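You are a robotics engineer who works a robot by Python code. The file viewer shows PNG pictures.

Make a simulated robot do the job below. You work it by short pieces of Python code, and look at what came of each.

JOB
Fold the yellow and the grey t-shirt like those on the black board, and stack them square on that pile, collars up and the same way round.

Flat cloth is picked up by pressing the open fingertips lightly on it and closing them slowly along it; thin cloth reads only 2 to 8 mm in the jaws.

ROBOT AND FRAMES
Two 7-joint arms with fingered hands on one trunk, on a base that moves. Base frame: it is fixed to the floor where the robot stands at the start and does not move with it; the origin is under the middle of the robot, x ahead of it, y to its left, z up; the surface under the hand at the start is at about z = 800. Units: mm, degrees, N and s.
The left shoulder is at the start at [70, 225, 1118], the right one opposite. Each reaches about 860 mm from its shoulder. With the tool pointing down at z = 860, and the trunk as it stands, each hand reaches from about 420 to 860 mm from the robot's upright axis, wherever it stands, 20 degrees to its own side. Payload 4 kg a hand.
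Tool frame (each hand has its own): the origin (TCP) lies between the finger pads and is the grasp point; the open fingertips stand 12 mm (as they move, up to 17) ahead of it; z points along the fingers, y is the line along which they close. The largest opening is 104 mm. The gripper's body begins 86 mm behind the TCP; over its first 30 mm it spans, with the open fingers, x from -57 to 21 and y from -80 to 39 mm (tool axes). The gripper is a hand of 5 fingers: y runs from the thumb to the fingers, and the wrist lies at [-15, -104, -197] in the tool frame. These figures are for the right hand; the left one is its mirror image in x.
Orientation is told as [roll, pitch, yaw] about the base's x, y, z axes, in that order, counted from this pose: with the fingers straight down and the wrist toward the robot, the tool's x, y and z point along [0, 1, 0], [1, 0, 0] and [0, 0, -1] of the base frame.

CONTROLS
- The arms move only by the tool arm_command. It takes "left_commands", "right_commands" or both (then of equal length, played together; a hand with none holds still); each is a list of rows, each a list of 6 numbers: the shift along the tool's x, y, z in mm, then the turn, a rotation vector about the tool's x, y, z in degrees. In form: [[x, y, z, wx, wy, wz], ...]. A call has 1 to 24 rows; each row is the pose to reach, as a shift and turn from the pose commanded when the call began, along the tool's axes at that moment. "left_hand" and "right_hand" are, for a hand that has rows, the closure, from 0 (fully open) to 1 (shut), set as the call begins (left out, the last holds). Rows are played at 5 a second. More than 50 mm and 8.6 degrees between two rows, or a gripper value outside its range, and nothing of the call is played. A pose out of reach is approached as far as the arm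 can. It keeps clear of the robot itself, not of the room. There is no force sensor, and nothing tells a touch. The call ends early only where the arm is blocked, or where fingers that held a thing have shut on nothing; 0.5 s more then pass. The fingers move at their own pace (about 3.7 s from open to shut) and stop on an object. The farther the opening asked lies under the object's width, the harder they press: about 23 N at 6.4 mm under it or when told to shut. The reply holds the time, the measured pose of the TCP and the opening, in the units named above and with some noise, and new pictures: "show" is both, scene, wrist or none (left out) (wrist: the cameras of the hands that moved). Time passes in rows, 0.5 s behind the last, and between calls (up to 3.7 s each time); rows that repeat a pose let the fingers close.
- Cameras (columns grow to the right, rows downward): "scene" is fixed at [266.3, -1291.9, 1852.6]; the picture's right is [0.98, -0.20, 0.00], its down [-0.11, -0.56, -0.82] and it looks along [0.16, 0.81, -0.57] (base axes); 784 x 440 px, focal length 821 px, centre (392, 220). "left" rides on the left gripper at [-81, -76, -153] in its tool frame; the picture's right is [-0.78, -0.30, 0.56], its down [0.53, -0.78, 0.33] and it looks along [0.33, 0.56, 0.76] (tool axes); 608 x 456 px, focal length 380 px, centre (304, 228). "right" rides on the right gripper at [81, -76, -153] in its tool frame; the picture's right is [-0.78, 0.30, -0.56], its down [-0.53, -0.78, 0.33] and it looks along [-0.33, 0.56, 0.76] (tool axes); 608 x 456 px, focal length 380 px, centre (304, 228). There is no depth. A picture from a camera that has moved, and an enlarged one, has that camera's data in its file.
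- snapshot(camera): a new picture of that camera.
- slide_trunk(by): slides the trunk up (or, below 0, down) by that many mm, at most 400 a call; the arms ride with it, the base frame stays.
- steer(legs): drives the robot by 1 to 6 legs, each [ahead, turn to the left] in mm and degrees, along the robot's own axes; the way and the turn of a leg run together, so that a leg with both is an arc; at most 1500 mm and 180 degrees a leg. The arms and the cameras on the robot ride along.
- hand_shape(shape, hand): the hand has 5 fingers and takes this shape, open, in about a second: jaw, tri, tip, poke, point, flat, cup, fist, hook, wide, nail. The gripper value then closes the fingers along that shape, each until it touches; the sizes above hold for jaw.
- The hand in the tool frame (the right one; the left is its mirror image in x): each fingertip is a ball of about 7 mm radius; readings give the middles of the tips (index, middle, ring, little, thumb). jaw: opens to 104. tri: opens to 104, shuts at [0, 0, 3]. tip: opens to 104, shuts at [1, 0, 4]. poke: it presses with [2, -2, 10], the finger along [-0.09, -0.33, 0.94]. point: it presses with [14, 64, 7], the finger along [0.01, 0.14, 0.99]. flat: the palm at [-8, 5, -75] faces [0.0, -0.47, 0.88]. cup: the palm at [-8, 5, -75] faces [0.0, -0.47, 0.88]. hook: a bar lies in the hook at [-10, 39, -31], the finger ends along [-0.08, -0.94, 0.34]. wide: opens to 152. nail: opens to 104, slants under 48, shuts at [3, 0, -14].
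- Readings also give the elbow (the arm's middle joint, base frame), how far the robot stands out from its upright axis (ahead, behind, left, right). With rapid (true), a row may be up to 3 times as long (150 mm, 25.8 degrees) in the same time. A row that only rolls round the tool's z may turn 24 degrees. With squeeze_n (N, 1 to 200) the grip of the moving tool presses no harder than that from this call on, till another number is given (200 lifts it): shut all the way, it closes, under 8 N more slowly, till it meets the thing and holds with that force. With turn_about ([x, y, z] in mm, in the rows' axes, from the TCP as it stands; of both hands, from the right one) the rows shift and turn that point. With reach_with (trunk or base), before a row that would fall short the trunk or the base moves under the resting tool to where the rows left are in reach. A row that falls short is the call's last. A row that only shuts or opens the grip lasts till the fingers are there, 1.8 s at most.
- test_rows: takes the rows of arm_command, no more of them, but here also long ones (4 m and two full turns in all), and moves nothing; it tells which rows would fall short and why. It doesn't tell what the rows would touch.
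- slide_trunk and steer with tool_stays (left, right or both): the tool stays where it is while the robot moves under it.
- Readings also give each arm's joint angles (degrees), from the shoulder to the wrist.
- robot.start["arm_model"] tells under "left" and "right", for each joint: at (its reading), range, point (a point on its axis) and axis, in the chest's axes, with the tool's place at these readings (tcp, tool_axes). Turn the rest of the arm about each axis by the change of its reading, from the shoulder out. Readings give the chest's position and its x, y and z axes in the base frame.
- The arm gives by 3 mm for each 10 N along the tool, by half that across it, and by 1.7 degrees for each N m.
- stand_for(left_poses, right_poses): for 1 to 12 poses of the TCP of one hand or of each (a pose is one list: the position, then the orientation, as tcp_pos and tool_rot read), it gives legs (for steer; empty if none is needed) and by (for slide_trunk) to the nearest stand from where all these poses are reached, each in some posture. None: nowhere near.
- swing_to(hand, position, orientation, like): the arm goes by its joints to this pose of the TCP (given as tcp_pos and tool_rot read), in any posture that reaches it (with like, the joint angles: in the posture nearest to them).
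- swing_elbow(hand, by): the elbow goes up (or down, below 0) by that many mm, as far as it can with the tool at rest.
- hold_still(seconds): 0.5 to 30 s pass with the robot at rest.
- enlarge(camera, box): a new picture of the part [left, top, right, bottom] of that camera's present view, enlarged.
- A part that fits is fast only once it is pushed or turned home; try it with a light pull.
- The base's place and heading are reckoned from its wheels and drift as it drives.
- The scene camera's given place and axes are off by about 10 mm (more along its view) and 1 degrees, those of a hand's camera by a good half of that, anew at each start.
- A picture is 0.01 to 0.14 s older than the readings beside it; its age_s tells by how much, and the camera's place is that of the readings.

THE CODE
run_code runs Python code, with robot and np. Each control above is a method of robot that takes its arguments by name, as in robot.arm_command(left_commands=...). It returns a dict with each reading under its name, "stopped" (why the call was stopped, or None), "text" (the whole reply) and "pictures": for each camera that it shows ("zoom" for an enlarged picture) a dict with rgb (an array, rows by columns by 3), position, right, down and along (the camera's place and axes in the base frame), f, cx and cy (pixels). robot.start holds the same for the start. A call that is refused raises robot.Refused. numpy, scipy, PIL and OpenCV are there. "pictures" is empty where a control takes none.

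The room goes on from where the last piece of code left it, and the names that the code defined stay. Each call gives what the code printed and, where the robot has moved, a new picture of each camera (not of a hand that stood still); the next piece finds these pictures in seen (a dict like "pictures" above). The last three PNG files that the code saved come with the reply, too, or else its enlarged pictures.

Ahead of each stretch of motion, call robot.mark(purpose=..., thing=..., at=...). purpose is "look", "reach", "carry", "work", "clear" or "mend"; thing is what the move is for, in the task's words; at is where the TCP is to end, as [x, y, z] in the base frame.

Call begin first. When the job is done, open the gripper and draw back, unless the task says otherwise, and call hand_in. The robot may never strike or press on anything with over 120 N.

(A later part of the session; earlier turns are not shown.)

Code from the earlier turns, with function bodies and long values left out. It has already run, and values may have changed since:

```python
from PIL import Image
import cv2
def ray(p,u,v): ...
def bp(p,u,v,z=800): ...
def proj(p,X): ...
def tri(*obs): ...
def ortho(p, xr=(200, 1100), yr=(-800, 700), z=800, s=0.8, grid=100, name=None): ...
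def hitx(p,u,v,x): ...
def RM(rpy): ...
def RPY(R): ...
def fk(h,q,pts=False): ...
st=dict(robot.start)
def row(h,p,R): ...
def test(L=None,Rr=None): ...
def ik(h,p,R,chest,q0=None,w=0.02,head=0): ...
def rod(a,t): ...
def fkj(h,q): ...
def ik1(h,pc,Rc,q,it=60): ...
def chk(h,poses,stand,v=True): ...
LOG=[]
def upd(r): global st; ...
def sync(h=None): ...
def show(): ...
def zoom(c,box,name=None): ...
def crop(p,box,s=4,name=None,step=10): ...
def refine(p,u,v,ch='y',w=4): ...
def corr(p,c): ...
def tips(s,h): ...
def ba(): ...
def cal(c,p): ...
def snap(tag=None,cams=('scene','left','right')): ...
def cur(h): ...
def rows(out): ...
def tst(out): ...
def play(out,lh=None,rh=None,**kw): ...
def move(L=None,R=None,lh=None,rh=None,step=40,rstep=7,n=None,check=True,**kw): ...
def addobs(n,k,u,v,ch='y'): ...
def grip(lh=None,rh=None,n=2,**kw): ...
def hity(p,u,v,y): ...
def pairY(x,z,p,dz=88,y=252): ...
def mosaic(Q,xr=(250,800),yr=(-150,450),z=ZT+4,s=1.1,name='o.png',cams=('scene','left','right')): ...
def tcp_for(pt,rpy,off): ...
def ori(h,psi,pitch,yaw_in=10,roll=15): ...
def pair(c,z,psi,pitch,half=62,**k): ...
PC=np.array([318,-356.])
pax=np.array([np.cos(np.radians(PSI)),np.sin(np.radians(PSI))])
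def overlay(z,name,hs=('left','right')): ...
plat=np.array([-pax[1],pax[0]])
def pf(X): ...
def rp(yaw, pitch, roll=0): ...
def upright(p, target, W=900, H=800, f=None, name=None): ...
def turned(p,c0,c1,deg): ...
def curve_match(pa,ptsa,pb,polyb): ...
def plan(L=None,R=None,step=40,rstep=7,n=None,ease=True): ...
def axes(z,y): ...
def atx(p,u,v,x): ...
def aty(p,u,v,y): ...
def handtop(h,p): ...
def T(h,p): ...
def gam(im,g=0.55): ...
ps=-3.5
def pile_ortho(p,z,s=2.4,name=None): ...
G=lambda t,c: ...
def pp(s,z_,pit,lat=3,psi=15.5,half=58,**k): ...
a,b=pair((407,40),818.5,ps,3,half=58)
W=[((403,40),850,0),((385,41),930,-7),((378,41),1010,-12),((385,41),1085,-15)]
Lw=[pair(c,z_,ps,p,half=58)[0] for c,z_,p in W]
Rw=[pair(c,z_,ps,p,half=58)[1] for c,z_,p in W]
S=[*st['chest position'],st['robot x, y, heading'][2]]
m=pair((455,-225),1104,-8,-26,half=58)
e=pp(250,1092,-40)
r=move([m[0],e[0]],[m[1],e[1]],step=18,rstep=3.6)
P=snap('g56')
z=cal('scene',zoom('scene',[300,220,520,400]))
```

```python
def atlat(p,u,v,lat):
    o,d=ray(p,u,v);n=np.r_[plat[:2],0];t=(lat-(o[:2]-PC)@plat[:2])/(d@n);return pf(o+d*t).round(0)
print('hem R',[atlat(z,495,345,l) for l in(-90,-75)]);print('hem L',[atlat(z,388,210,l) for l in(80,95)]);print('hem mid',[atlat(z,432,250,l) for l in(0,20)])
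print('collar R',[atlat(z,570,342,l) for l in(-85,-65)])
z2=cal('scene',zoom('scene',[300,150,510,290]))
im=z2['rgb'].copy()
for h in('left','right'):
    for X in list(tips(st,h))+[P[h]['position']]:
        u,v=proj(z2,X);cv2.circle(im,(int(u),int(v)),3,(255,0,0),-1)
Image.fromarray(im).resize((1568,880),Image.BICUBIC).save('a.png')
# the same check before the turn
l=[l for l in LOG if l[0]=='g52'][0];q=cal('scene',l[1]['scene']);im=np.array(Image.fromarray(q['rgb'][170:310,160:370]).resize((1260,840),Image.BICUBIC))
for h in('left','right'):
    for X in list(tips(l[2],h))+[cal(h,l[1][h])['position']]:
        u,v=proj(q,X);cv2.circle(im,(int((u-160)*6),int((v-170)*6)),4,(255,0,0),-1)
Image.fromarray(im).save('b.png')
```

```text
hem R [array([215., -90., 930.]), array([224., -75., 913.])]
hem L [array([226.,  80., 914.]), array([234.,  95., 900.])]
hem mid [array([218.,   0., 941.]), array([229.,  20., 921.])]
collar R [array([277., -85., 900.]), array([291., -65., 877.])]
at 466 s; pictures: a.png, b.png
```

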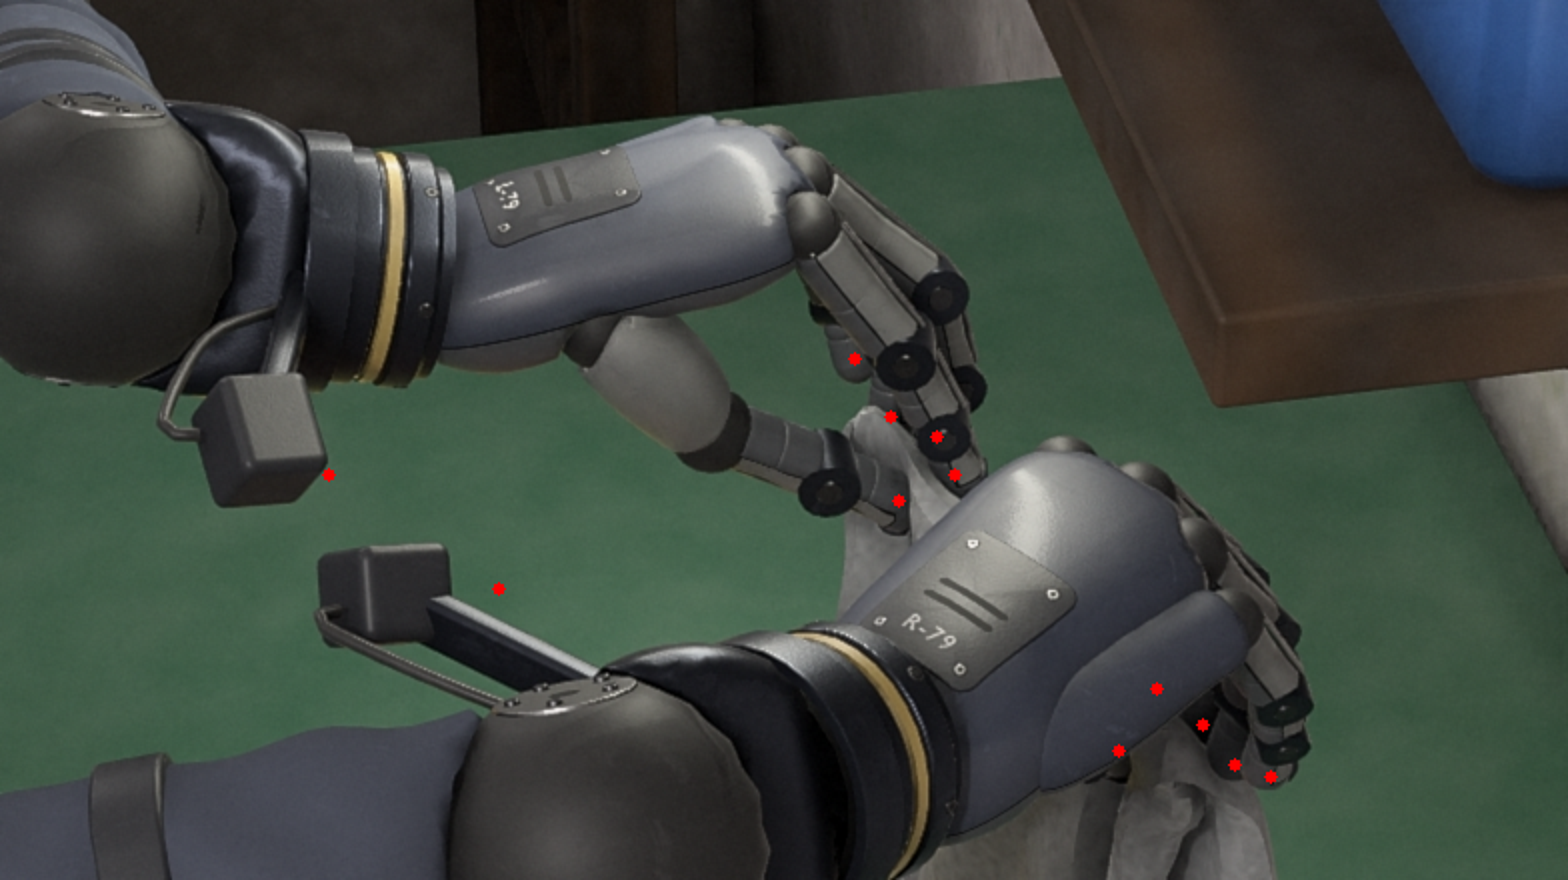

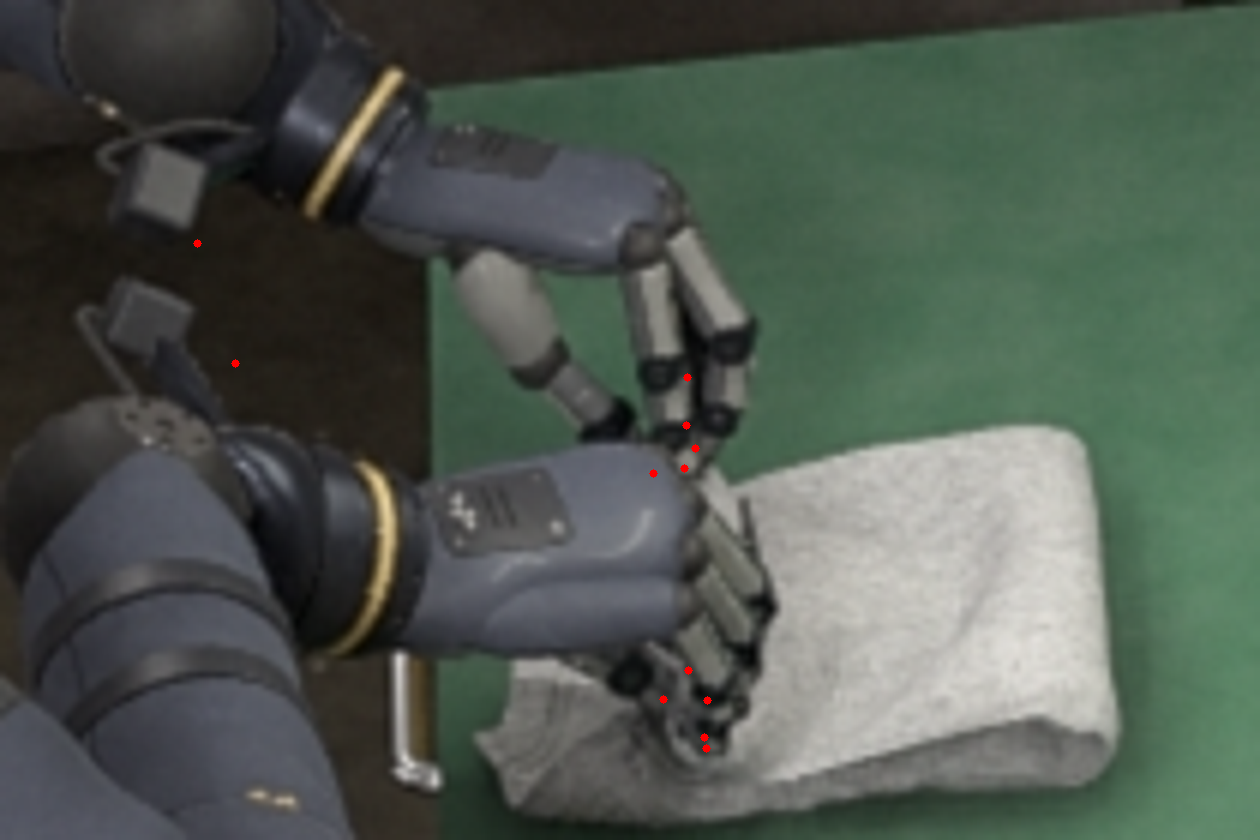

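```python
path=[(247,1031,-40),(215,1026,-40),(182,1014,-40),(130,982,-39),(88,948,-37)]
Lw=[pp(*p)[0] for p in path];Rw=[pp(*p)[1] for p in path]
robot.mark(purpose='carry',thing='grey t-shirt',at=Lw[-1][:3])
r=move(Lw,Rw,step=14,rstep=3)
show()
P=snap('g57')
z=cal('scene',zoom('scene',[265,270,505,440]));Image.fromarray(z['rgb']).save('a.png')
```

```text
20 rows: every row is in reach
left [386.2, -275.2, 948.5] [-7.6, -36.6, 3.1] w 0.0 cmd [ 386.7 -274.4  948. ] q [  45.    0.  -73.   91.  -32. -103.   87.]
right [417.5, -387.5, 948.2] [7.5, -36.6, 27.9] w 0.0 cmd [ 417.7 -386.2  948. ] q [ 49.  39. -53.  75. 122. -37. -62.]
base [-122.4, -7.0, -24.6] chest [-123.7, -2.2, 1218.4] t 470.0
at 470 s; pictures: scene, right, left, a.png
```

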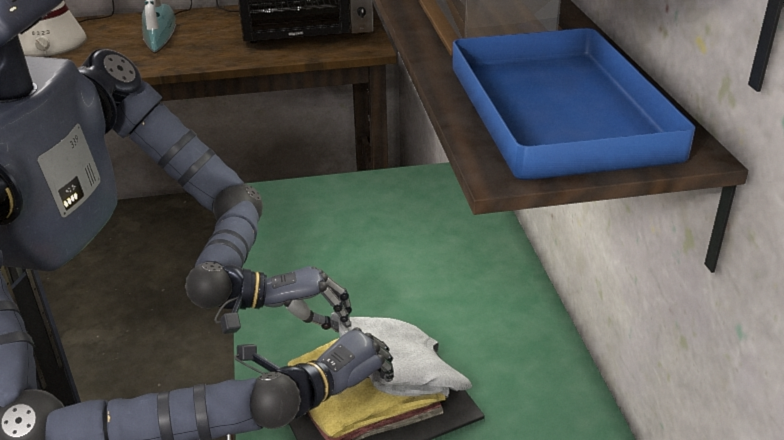

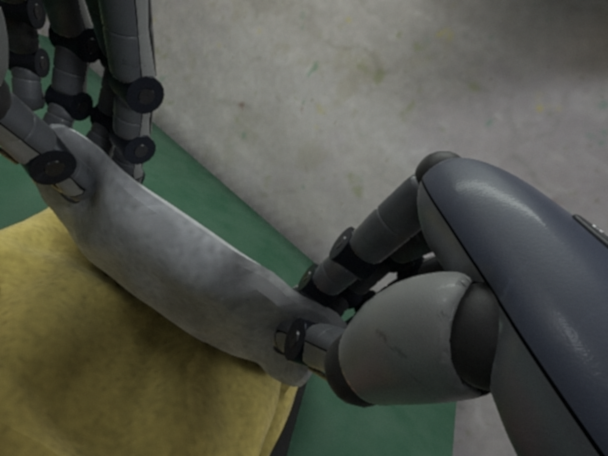

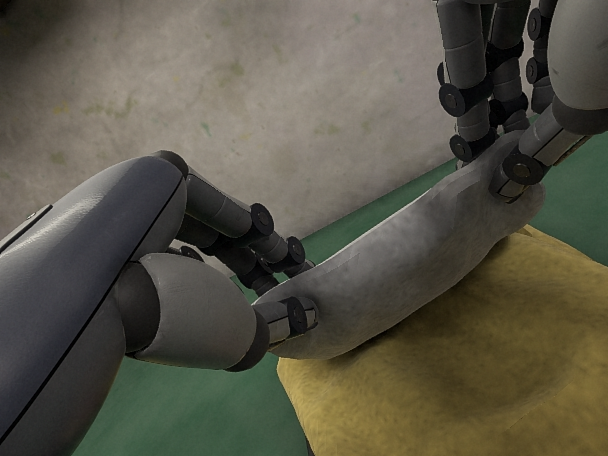

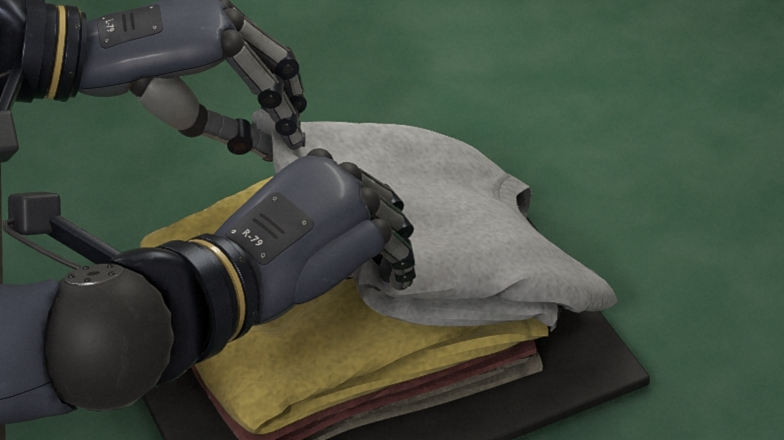

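```python
show()
P=snap('g58')
z=cal('scene',zoom('scene',[350,305,490,420]));Image.fromarray(z['rgb']).save('a.png')
z3=cal('scene',zoom('scene',[265,270,505,440]))
Image.fromarray(np.hstack([pile_ortho(z3,880),pile_ortho(z3,860)])).save('b.png')
```

```text
left [386.2, -275.2, 948.5] [-7.6, -36.6, 3.1] w 0.0 cmd [ 386.7 -274.4  948. ] q [  45.    0.  -73.   91.  -32. -103.   87.]
right [417.5, -387.5, 948.2] [7.5, -36.6, 27.9] w 0.0 cmd [ 417.7 -386.2  948. ] q [ 49.  39. -53.  75. 122. -37. -62.]
base [-122.4, -7.0, -24.6] chest [-123.7, -2.2, 1218.4] t 470.0
at 470 s; pictures: a.png, b.png
```

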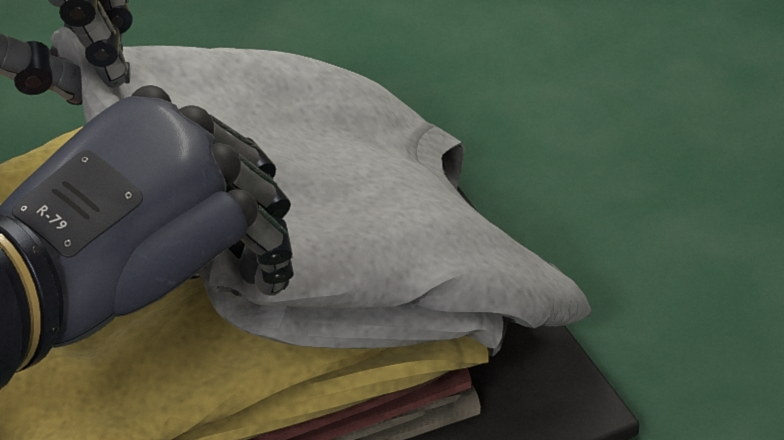

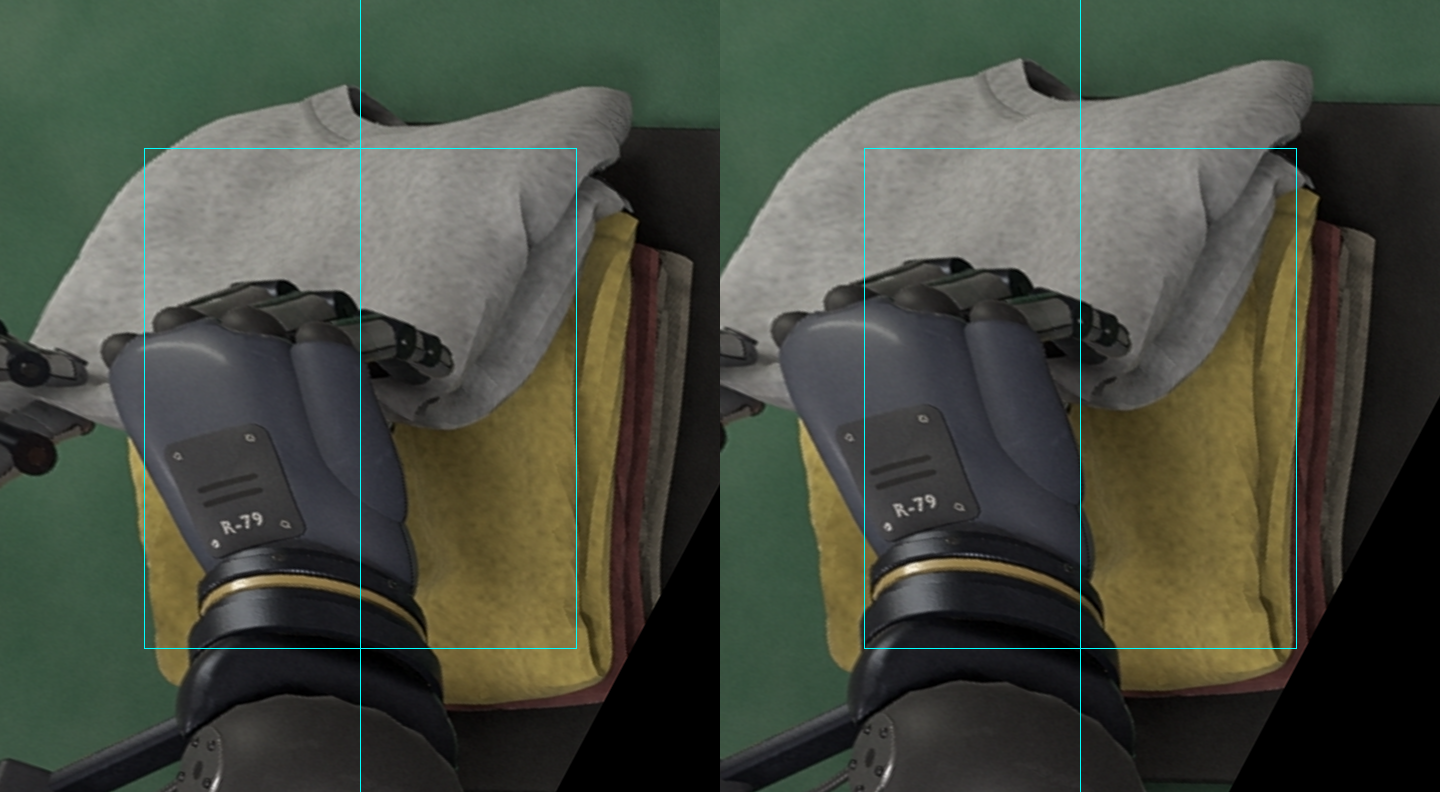

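```python
path=[(55,924,-35),(33,899,-33)]
Lw=[pp(*p)[0] for p in path];Rw=[pp(*p)[1] for p in path]
robot.mark(purpose='carry',thing='grey t-shirt',at=Lw[-1][:3])
r=move(Lw,Rw,step=11,rstep=3)
show()
P=snap('g59')
z=cal('scene',zoom('scene',[255,290,485,440]));Image.fromarray(z['rgb']).save('a.png')
Image.fromarray(np.hstack([pile_ortho(z,890),pile_ortho(P['left'],890)])).save('b.png')
```

```text
9 rows: every row is in reach
left [333.1, -289.3, 899.2] [-8.5, -32.4, 3.6] w 0.0 cmd [ 333.6 -288.7  899. ] q [  47.   -3.  -84.   88.  -24. -108.  100.]
right [364.6, -401.3, 898.9] [8.7, -32.8, 27.1] w 0.0 cmd [ 364.6 -400.5  899. ] q [ 42.  45. -52.  80. 123. -36. -64.]
base [-122.5, -7.0, -24.6] chest [-123.7, -2.2, 1218.0] t 472.2
at 472 s; pictures: scene, right, left, a.png, b.png
```

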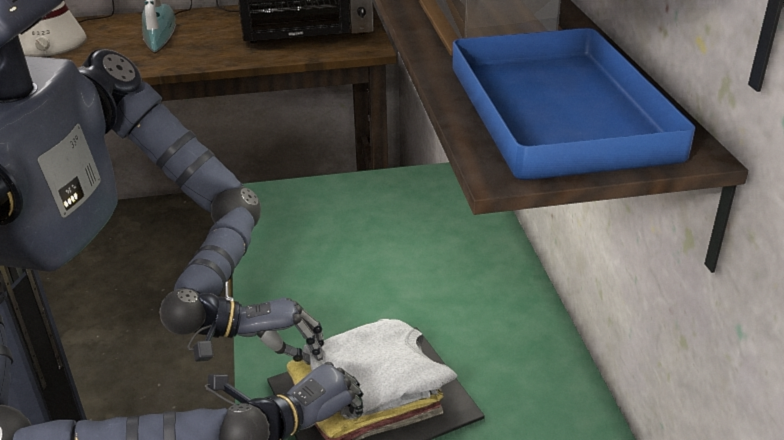

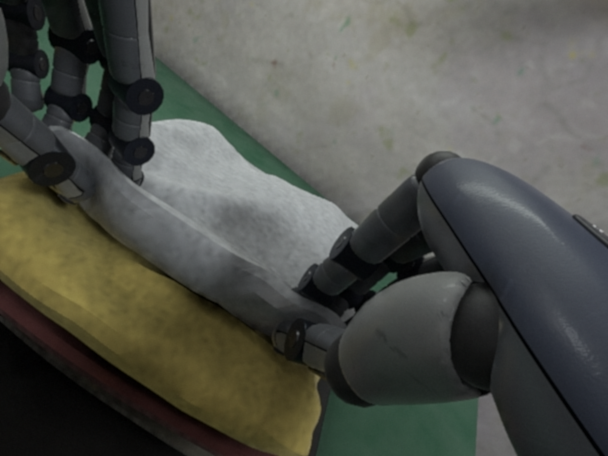

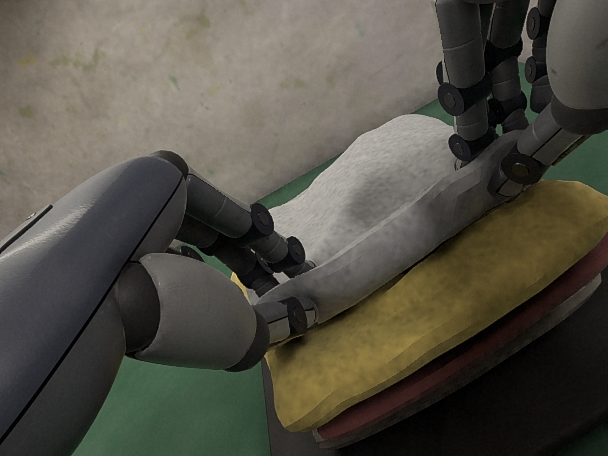

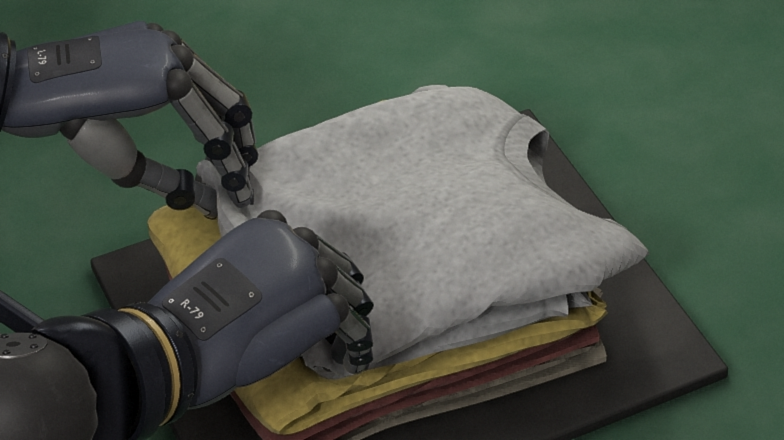

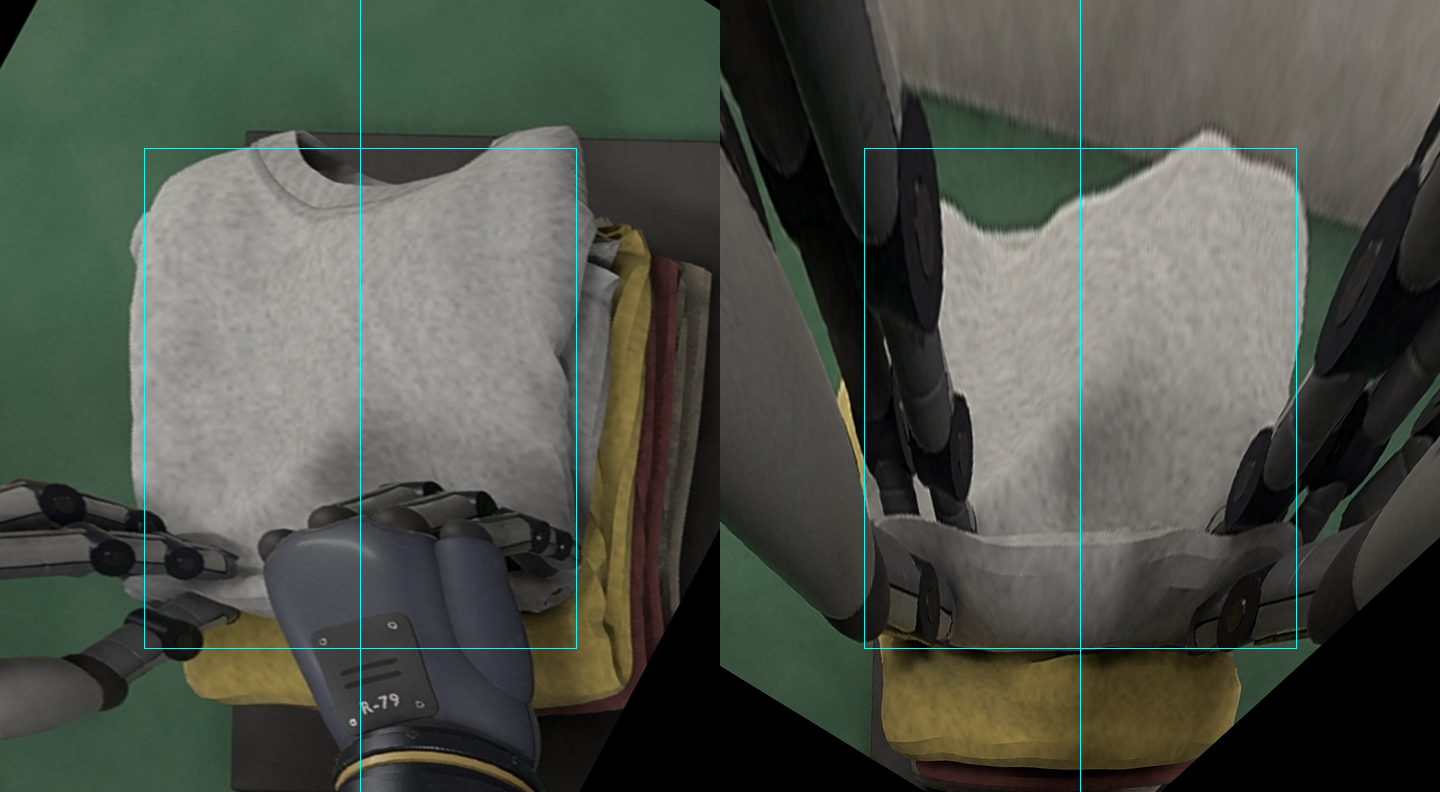

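```python
path=[(32,897,-33),(20,891,-28),(4,887,-24),(8,905,-24),(36,945,-24)]
Lw=[pp(*p)[0] for p in path];Rw=[pp(*p)[1] for p in path]
print(chk('left',Lw,S,False),chk('right',Rw,S,False))
robot.mark(purpose='clear',thing='grey t-shirt',at=Lw[-1][:3])
r=move(Lw,Rw,lh=0.72,rh=0.72,step=9,rstep=2.5,squeeze_n=40)
show()
P=snap('g60')
z=cal('scene',zoom('scene',[255,290,485,440]));Image.fromarray(z['rgb']).save('a.png')
Image.fromarray(np.hstack([pile_ortho(p,885,s=2.1) for p in(z,P['left'],P['right'])])).save('b.png')
```

```text
[11, 11, 10, 9, 10] [52, 62, 61, 59, 60]
14 rows: every row is in reach
left [336.0, -289.1, 945.2] [-10.6, -23.5, 4.5] w 29.2 cmd [ 336.5 -287.9  945. ] q [  53.   -1.  -79.   95.  -10. -111.   98.]
right [367.3, -400.3, 944.7] [10.7, -23.8, 26.1] w 29.6 cmd [ 367.5 -399.7  945. ] q [ 56.  48. -62.  84. 113. -40. -42.]
base [-122.5, -7.0, -24.6] chest [-123.7, -2.3, 1218.5] t 475.4
at 475 s; pictures: scene, right, left, a.png, b.png
```

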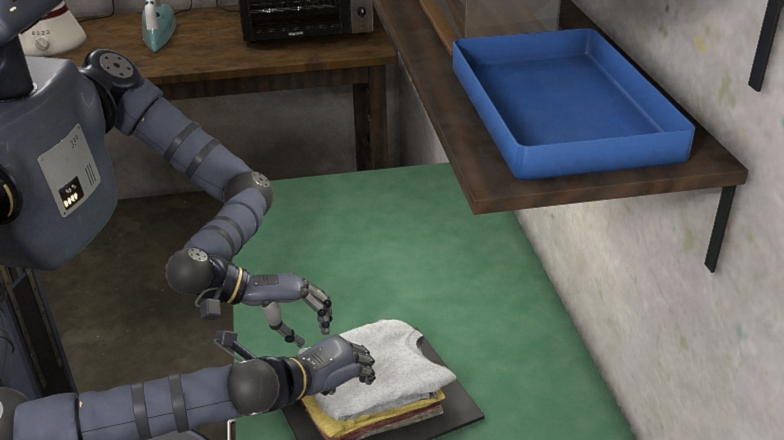

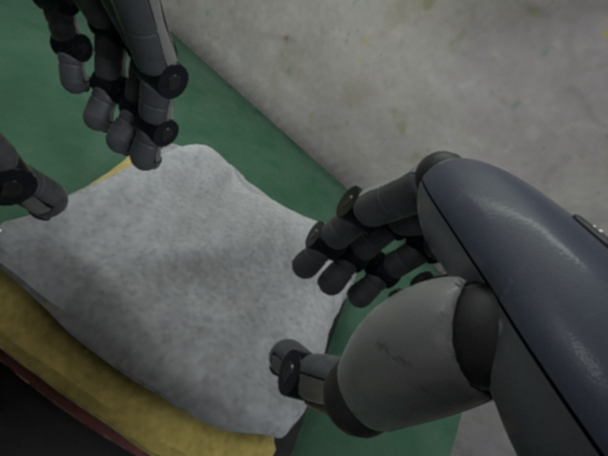

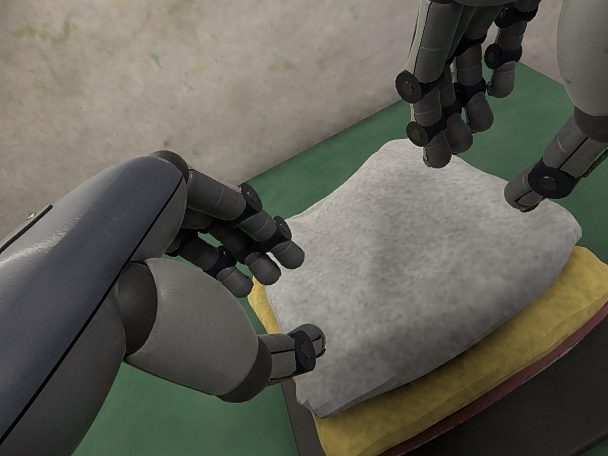

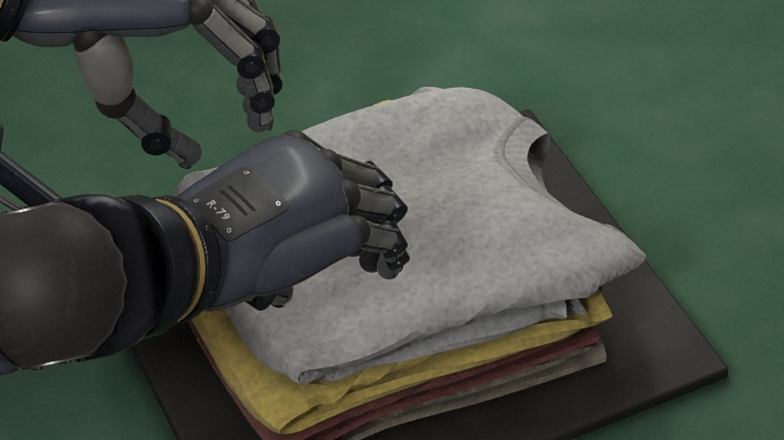

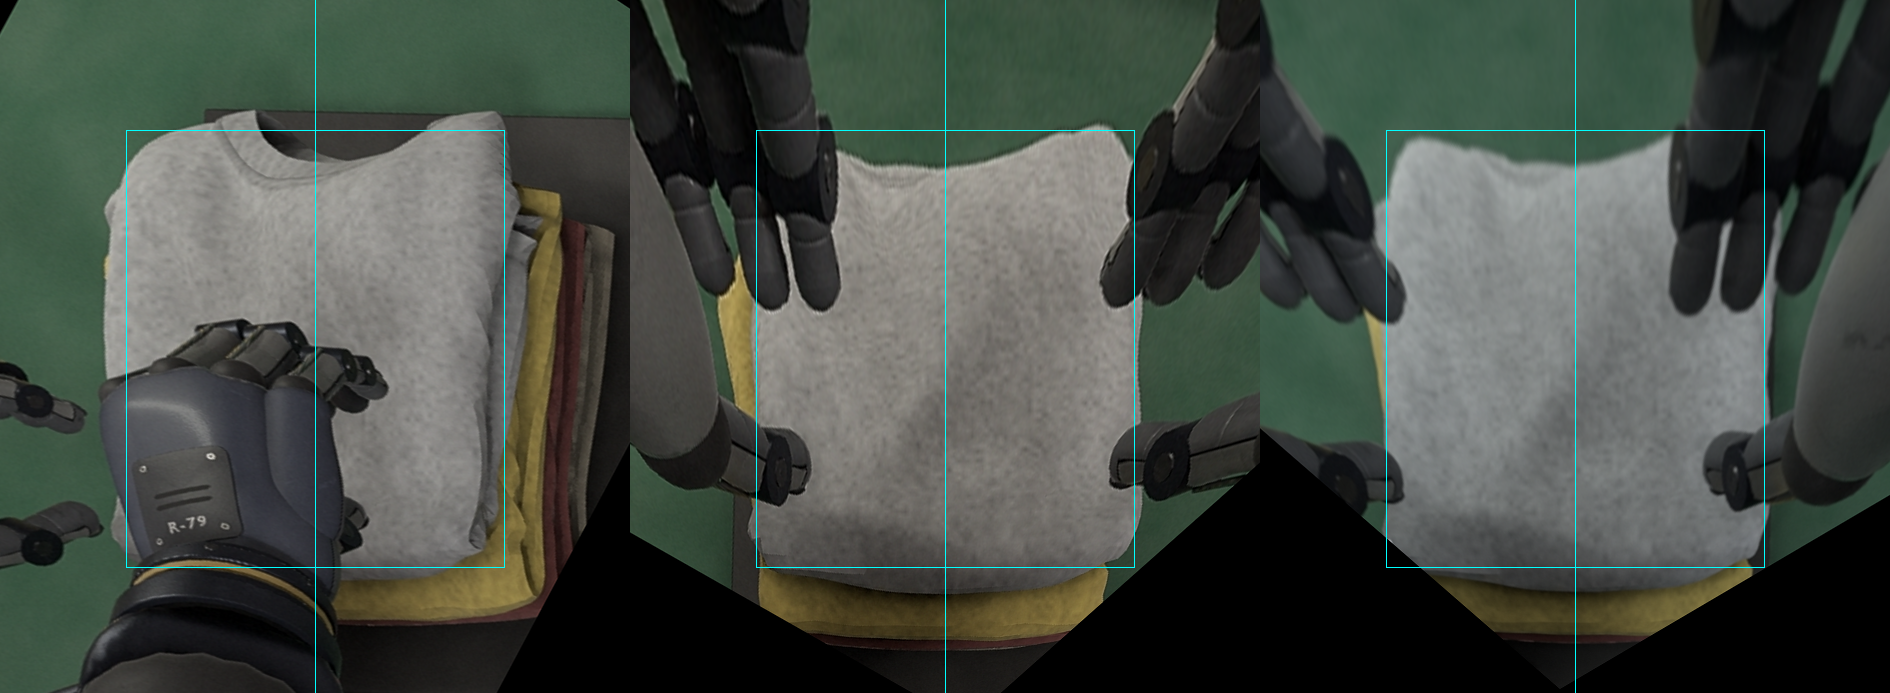

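```python
def PF(s,l,z_): return np.r_[np.array(PC)[:2]+pax[:2]*s+plat[:2]*l,z_]
def patch(p,s,l,z_,w=14,res=0.7):
    g=np.arange(-w,w+.01,res);ss,ll=np.meshgrid(s+g,l+g,indexing='ij')
    X=np.concatenate([np.array(PC)[:2]+ss[...,None]*pax[:2]+ll[...,None]*plat[:2],np.full(ss.shape+(1,),z_)],-1)
    uv=(proj(p,X)-.5).astype(np.float32)
    im=cv2.remap(np.ascontiguousarray(p['rgb']).mean(2).astype(np.float32),uv[...,0],uv[...,1],cv2.INTER_LINEAR)
    return cv2.GaussianBlur(im,(0,0),1.2)-cv2.GaussianBlur(im,(0,0),5)
def height(pa,pb,s,l,zs=np.arange(850,915,1.0)):
    sc=[]
    for z_ in zs:
        a=patch(pa,s,l,z_,w=17);b=patch(pb,s,l,z_,w=17)[4:-4,4:-4]
        m=cv2.matchTemplate(a,b,cv2.TM_CCOEFF_NORMED);sc.append(m[:,4].max())
    i=int(np.argmax(sc));return int(zs[i]),round(float(sc[i]),2)
for s_ in(20,40,60,90,120,150,175):
    print(s_,[height(P['left'],P['right'],s_,l) for l in(55,25,0,-25,-55)])
X,e=tri((z,303,378),(P['left'],578,238),(P['right'],285,434));print('R corner',pf(X).round(0),e)
X,e=tri((z,180,182),(P['left'],316,414));print('L corner',pf(X).round(0),e)
X,e=tri((z,262,432),(P['left'],604,275));print('yellow R corner',pf(X).round(0),e)
zl=cal('left',zoom('left',[280,200,608,456]));zr=cal('right',zoom('right',[0,200,328,456]))
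Image.fromarray(gam(np.hstack([zl['rgb'],zr['rgb']]),0.7)).save('a.png')
```

```text
20 [(884, 0.89), (859, 0.94), (885, 0.9), (887, 0.88), (891, 0.89)]
40 [(850, 0.52), (887, 0.92), (887, 0.94), (890, 0.94), (890, 0.34)]
60 [(850, 0.3), (889, 0.92), (887, 0.94), (889, 0.91), (912, 0.35)]
90 [(889, 0.93), (890, 0.88), (893, 0.9), (892, 0.91), (894, 0.93)]
120 [(903, 0.45), (889, 0.87), (896, 0.87), (897, 0.93), (899, 0.57)]
150 [(903, 0.22), (889, 0.8), (895, 0.72), (898, 0.92), (896, 0.48)]
175 [(896, 0.31), (884, 0.71), (895, 0.88), (899, 0.94), (899, 0.24)]
R corner [ 17. -82. 887.] [3.9, 3.9, 3.0]
L corner [ 16.  87. 887.] [3.3, 3.3]
yellow R corner [ -2. -81. 864.] [4.0, 4.0]
at 475 s; pictures: a.png
```

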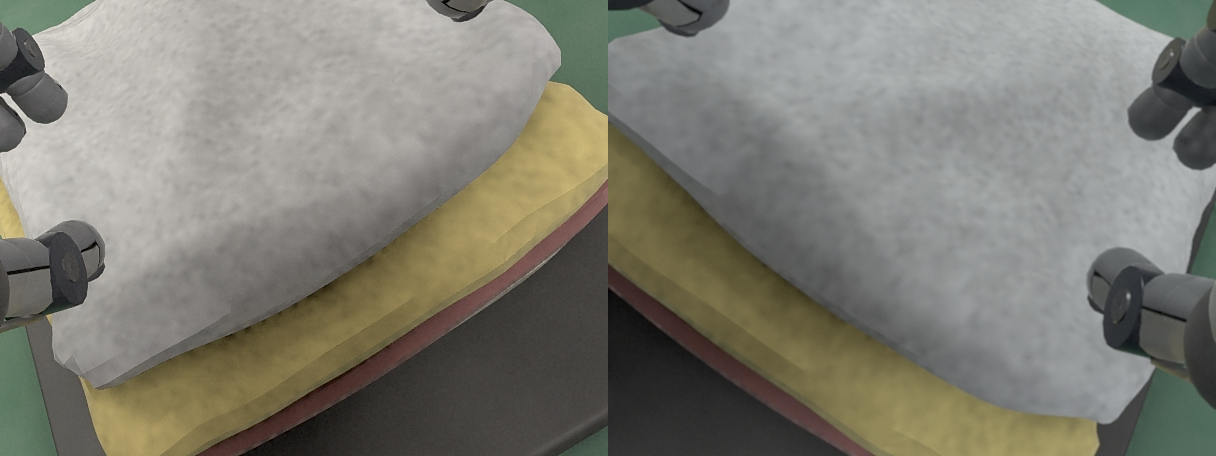

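```python
def pq(s,z_,pit): return pp(s,z_,pit,lat=3,half=57,yaw_in=16)
path=[(32,912,-17),(31,886.5,-14)]
Lw=[pq(*p)[0] for p in path];Rw=[pq(*p)[1] for p in path]
e=pq(-3,888,-14)
print(chk('left',Lw+[e[0]],S,False),chk('right',Rw+[e[1]],S,False))
ok=tst(plan(Lw+[e[0]],Rw+[e[1]],step=12,rstep=3))
if ok:
    robot.mark(purpose='mend',thing='grey t-shirt',at=Lw[-1][:3])
    r=move(Lw,Rw,lh=0.55,rh=0.55,step=12,rstep=3,check=False)
    show()
    for h in('left','right'): print(h,np.array([pf(t) for t in tips(st,h)]).round(0).tolist())
    P=snap('g61')
    z=cal('scene',zoom('scene',[255,290,485,440]));Image.fromarray(z['rgb']).save('a.png')
```

```text
[17, 18, 16] [57, 57, 58]
11 rows: every row is in reach
left [331.8, -291.0, 886.7] [-11.0, -13.7, -1.0] w 45.7 cmd [ 331.9 -290.2  886.5] q [  49.    3.  -77.   94.   -4. -100.   98.]
right [362.3, -400.7, 886.4] [11.0, -13.7, 32.2] w 45.9 cmd [ 362.4 -400.   886.5] q [ 57.  42. -66.  73. 110. -50. -46.]
base [-122.5, -7.0, -24.6] chest [-123.9, -2.1, 1218.1] t 477.5
left [[57.0, 45.0, 891.0], [63.0, 59.0, 889.0], [68.0, 77.0, 889.0], [73.0, 93.0, 898.0], [2.0, 66.0, 876.0]]
right [[57.0, -39.0, 891.0], [65.0, -56.0, 888.0], [69.0, -70.0, 889.0], [74.0, -87.0, 898.0], [4.0, -62.0, 877.0]]
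at 477 s; pictures: scene, right, left, a.png
```

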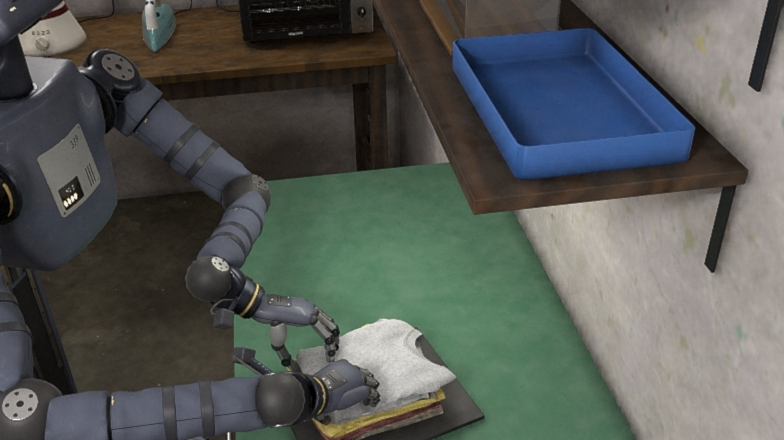

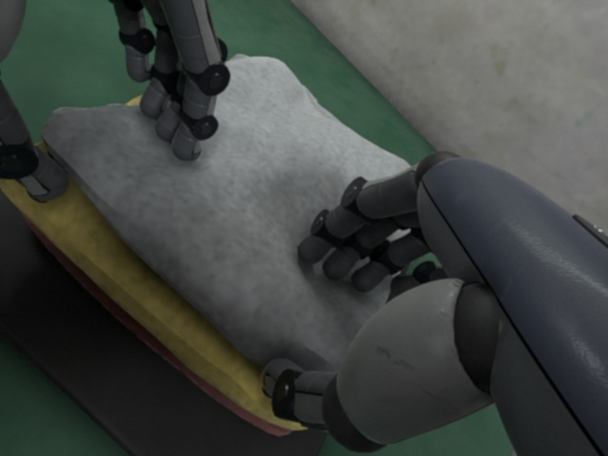

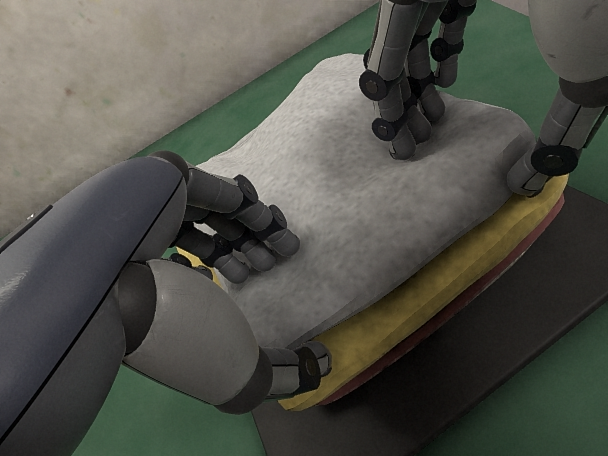

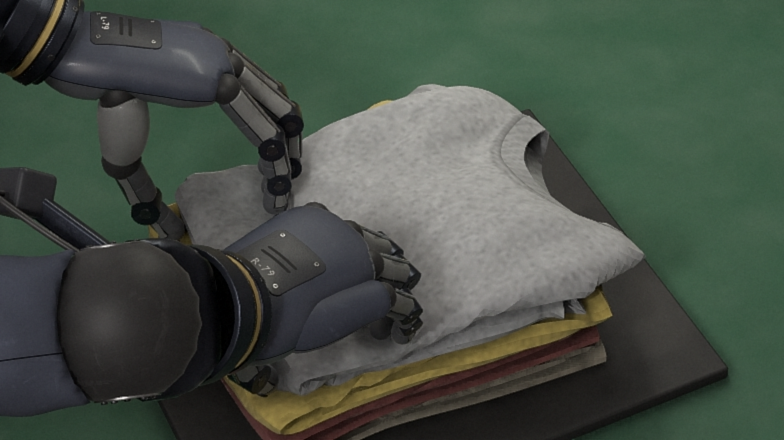

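```python
e=pq(13,887.5,-14)
robot.mark(purpose='mend',thing='grey t-shirt',at=e[0][:3])
r=move([e[0]],[e[1]],lh=0.67,rh=0.67,n=6,check=False)
for h in('left','right'): print(h,np.array([pf(t) for t in tips(st,h)]).round(0).tolist())
P=snap('g62')
z1=cal('scene',zoom('scene',[255,290,485,440]));Image.fromarray(z1['rgb']).save('a.png')
Image.fromarray(np.hstack([pile_ortho(p,885,s=2.1) for p in(z,z1)])).save('b.png')
```

```text
left [[27.0, 48.0, 889.0], [34.0, 64.0, 887.0], [34.0, 82.0, 886.0], [37.0, 98.0, 895.0], [-2.0, 63.0, 882.0]]
right [[26.0, -44.0, 890.0], [34.0, -59.0, 886.0], [34.0, -76.0, 886.0], [38.0, -92.0, 895.0], [-0.0, -58.0, 882.0]]
at 479 s; pictures: scene, right, left, a.png, b.png
```

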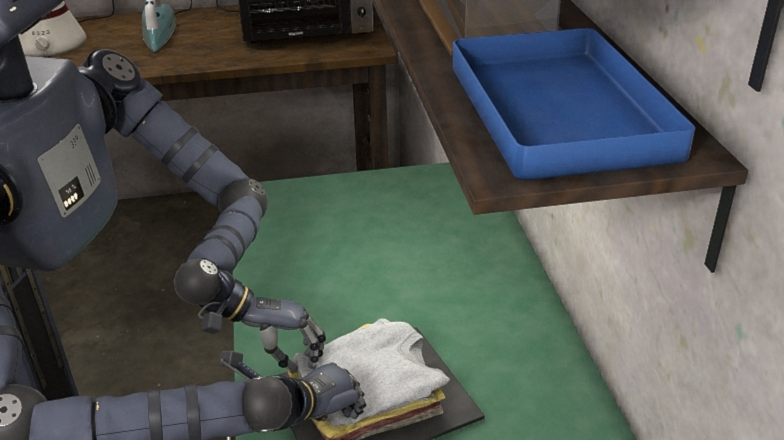

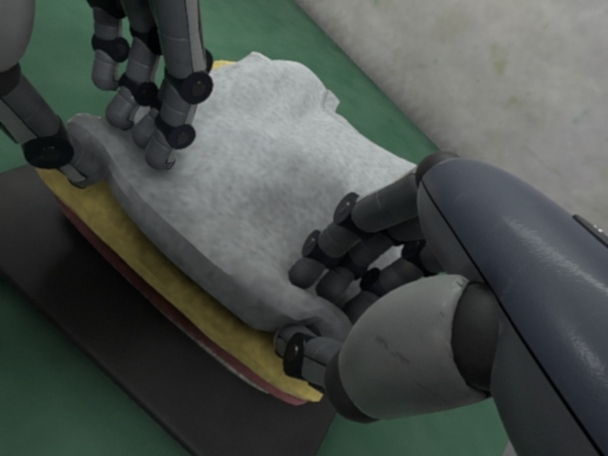

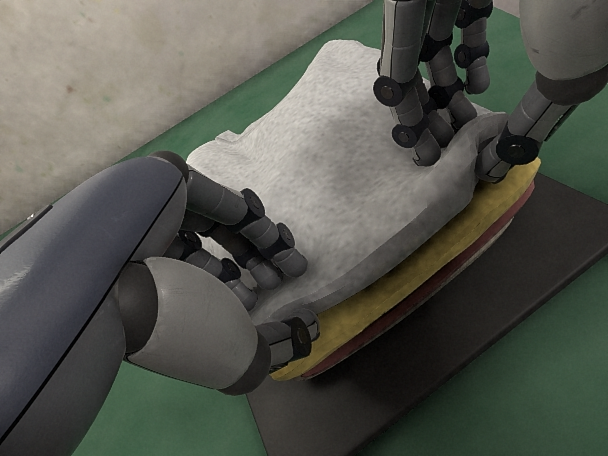

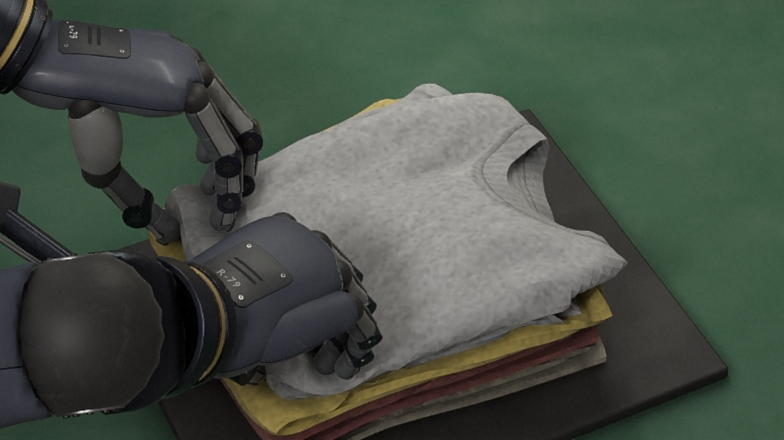

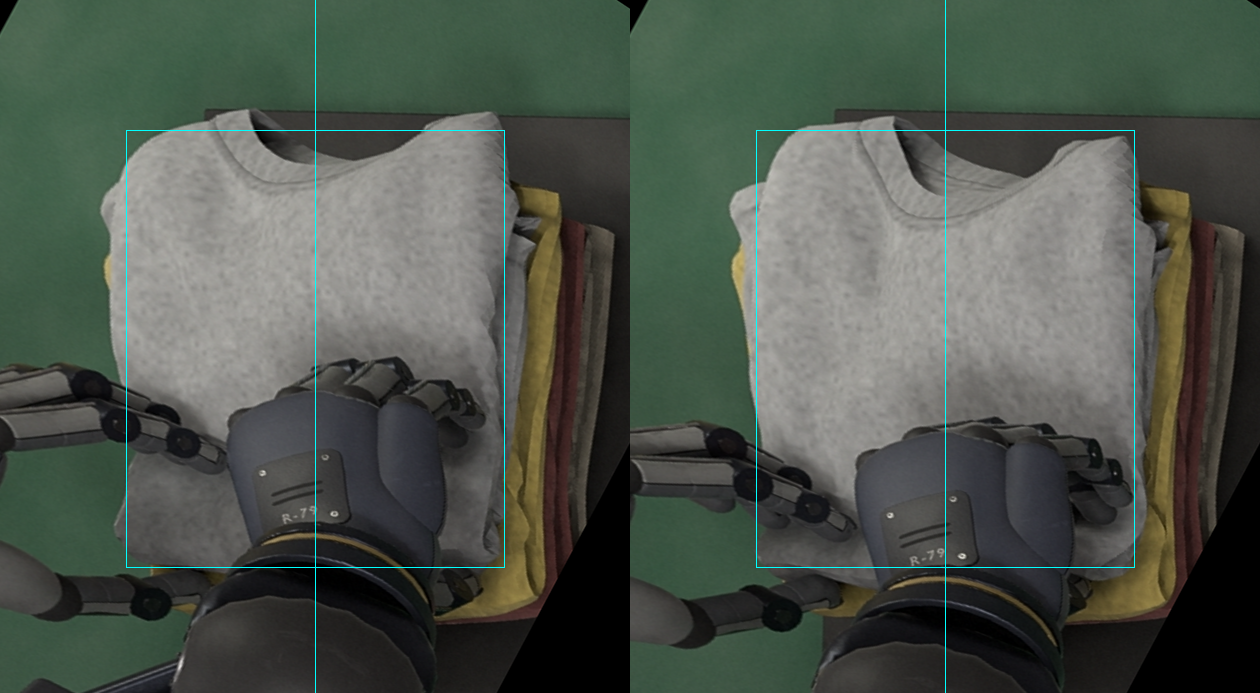

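```python
show()
e=pq(-9,886.5,-14)
robot.mark(purpose='mend',thing='grey t-shirt',at=e[0][:3])
r=move([e[0]],[e[1]],n=6)
show()
for h in('left','right'): print(h,np.array([pf(t) for t in tips(st,h)]).round(0).tolist())
P=snap('g63')
z2=cal('scene',zoom('scene',[255,290,485,440]));Image.fromarray(z2['rgb']).save('a.png')
Image.fromarray(np.hstack([pile_ortho(p,885,s=2.1) for p in(z1,z2)])).save('b.png')
```

```text
left [314.0, -295.2, 887.5] [-11.0, -13.7, -1.0] w 21.4 cmd [ 314.5 -294.8  887.5] q [  48.    1.  -78.   94.   -5. -102.   99.]
right [344.9, -405.2, 887.8] [10.9, -13.8, 32.3] w 19.2 cmd [ 345.  -404.7  887.5] q [ 56.  45. -65.  77. 110. -49. -46.]
base [-122.4, -7.0, -24.6] chest [-123.7, -2.1, 1218.1] t 479.2
6 rows: every row is in reach
left [292.7, -300.9, 886.9] [-11.0, -13.7, -1.0] w 33.3 cmd [ 293.3 -300.5  886.5] q [  47.   -1.  -79.   94.   -6. -104.  100.]
right [323.7, -411.0, 887.0] [10.9, -13.8, 32.2] w 18.9 cmd [ 323.8 -410.4  886.5] q [ 55.  49. -66.  80. 112. -48. -46.]
base [-122.5, -7.0, -24.6] chest [-123.7, -2.0, 1219.3] t 480.9
left [[11.0, 47.0, 890.0], [17.0, 62.0, 886.0], [22.0, 80.0, 888.0], [26.0, 95.0, 898.0], [-33.0, 65.0, 878.0]]
right [[4.0, -44.0, 889.0], [12.0, -59.0, 886.0], [10.0, -76.0, 884.0], [15.0, -93.0, 894.0], [-24.0, -59.0, 880.0]]
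at 481 s; pictures: scene, right, left, a.png, b.png
```

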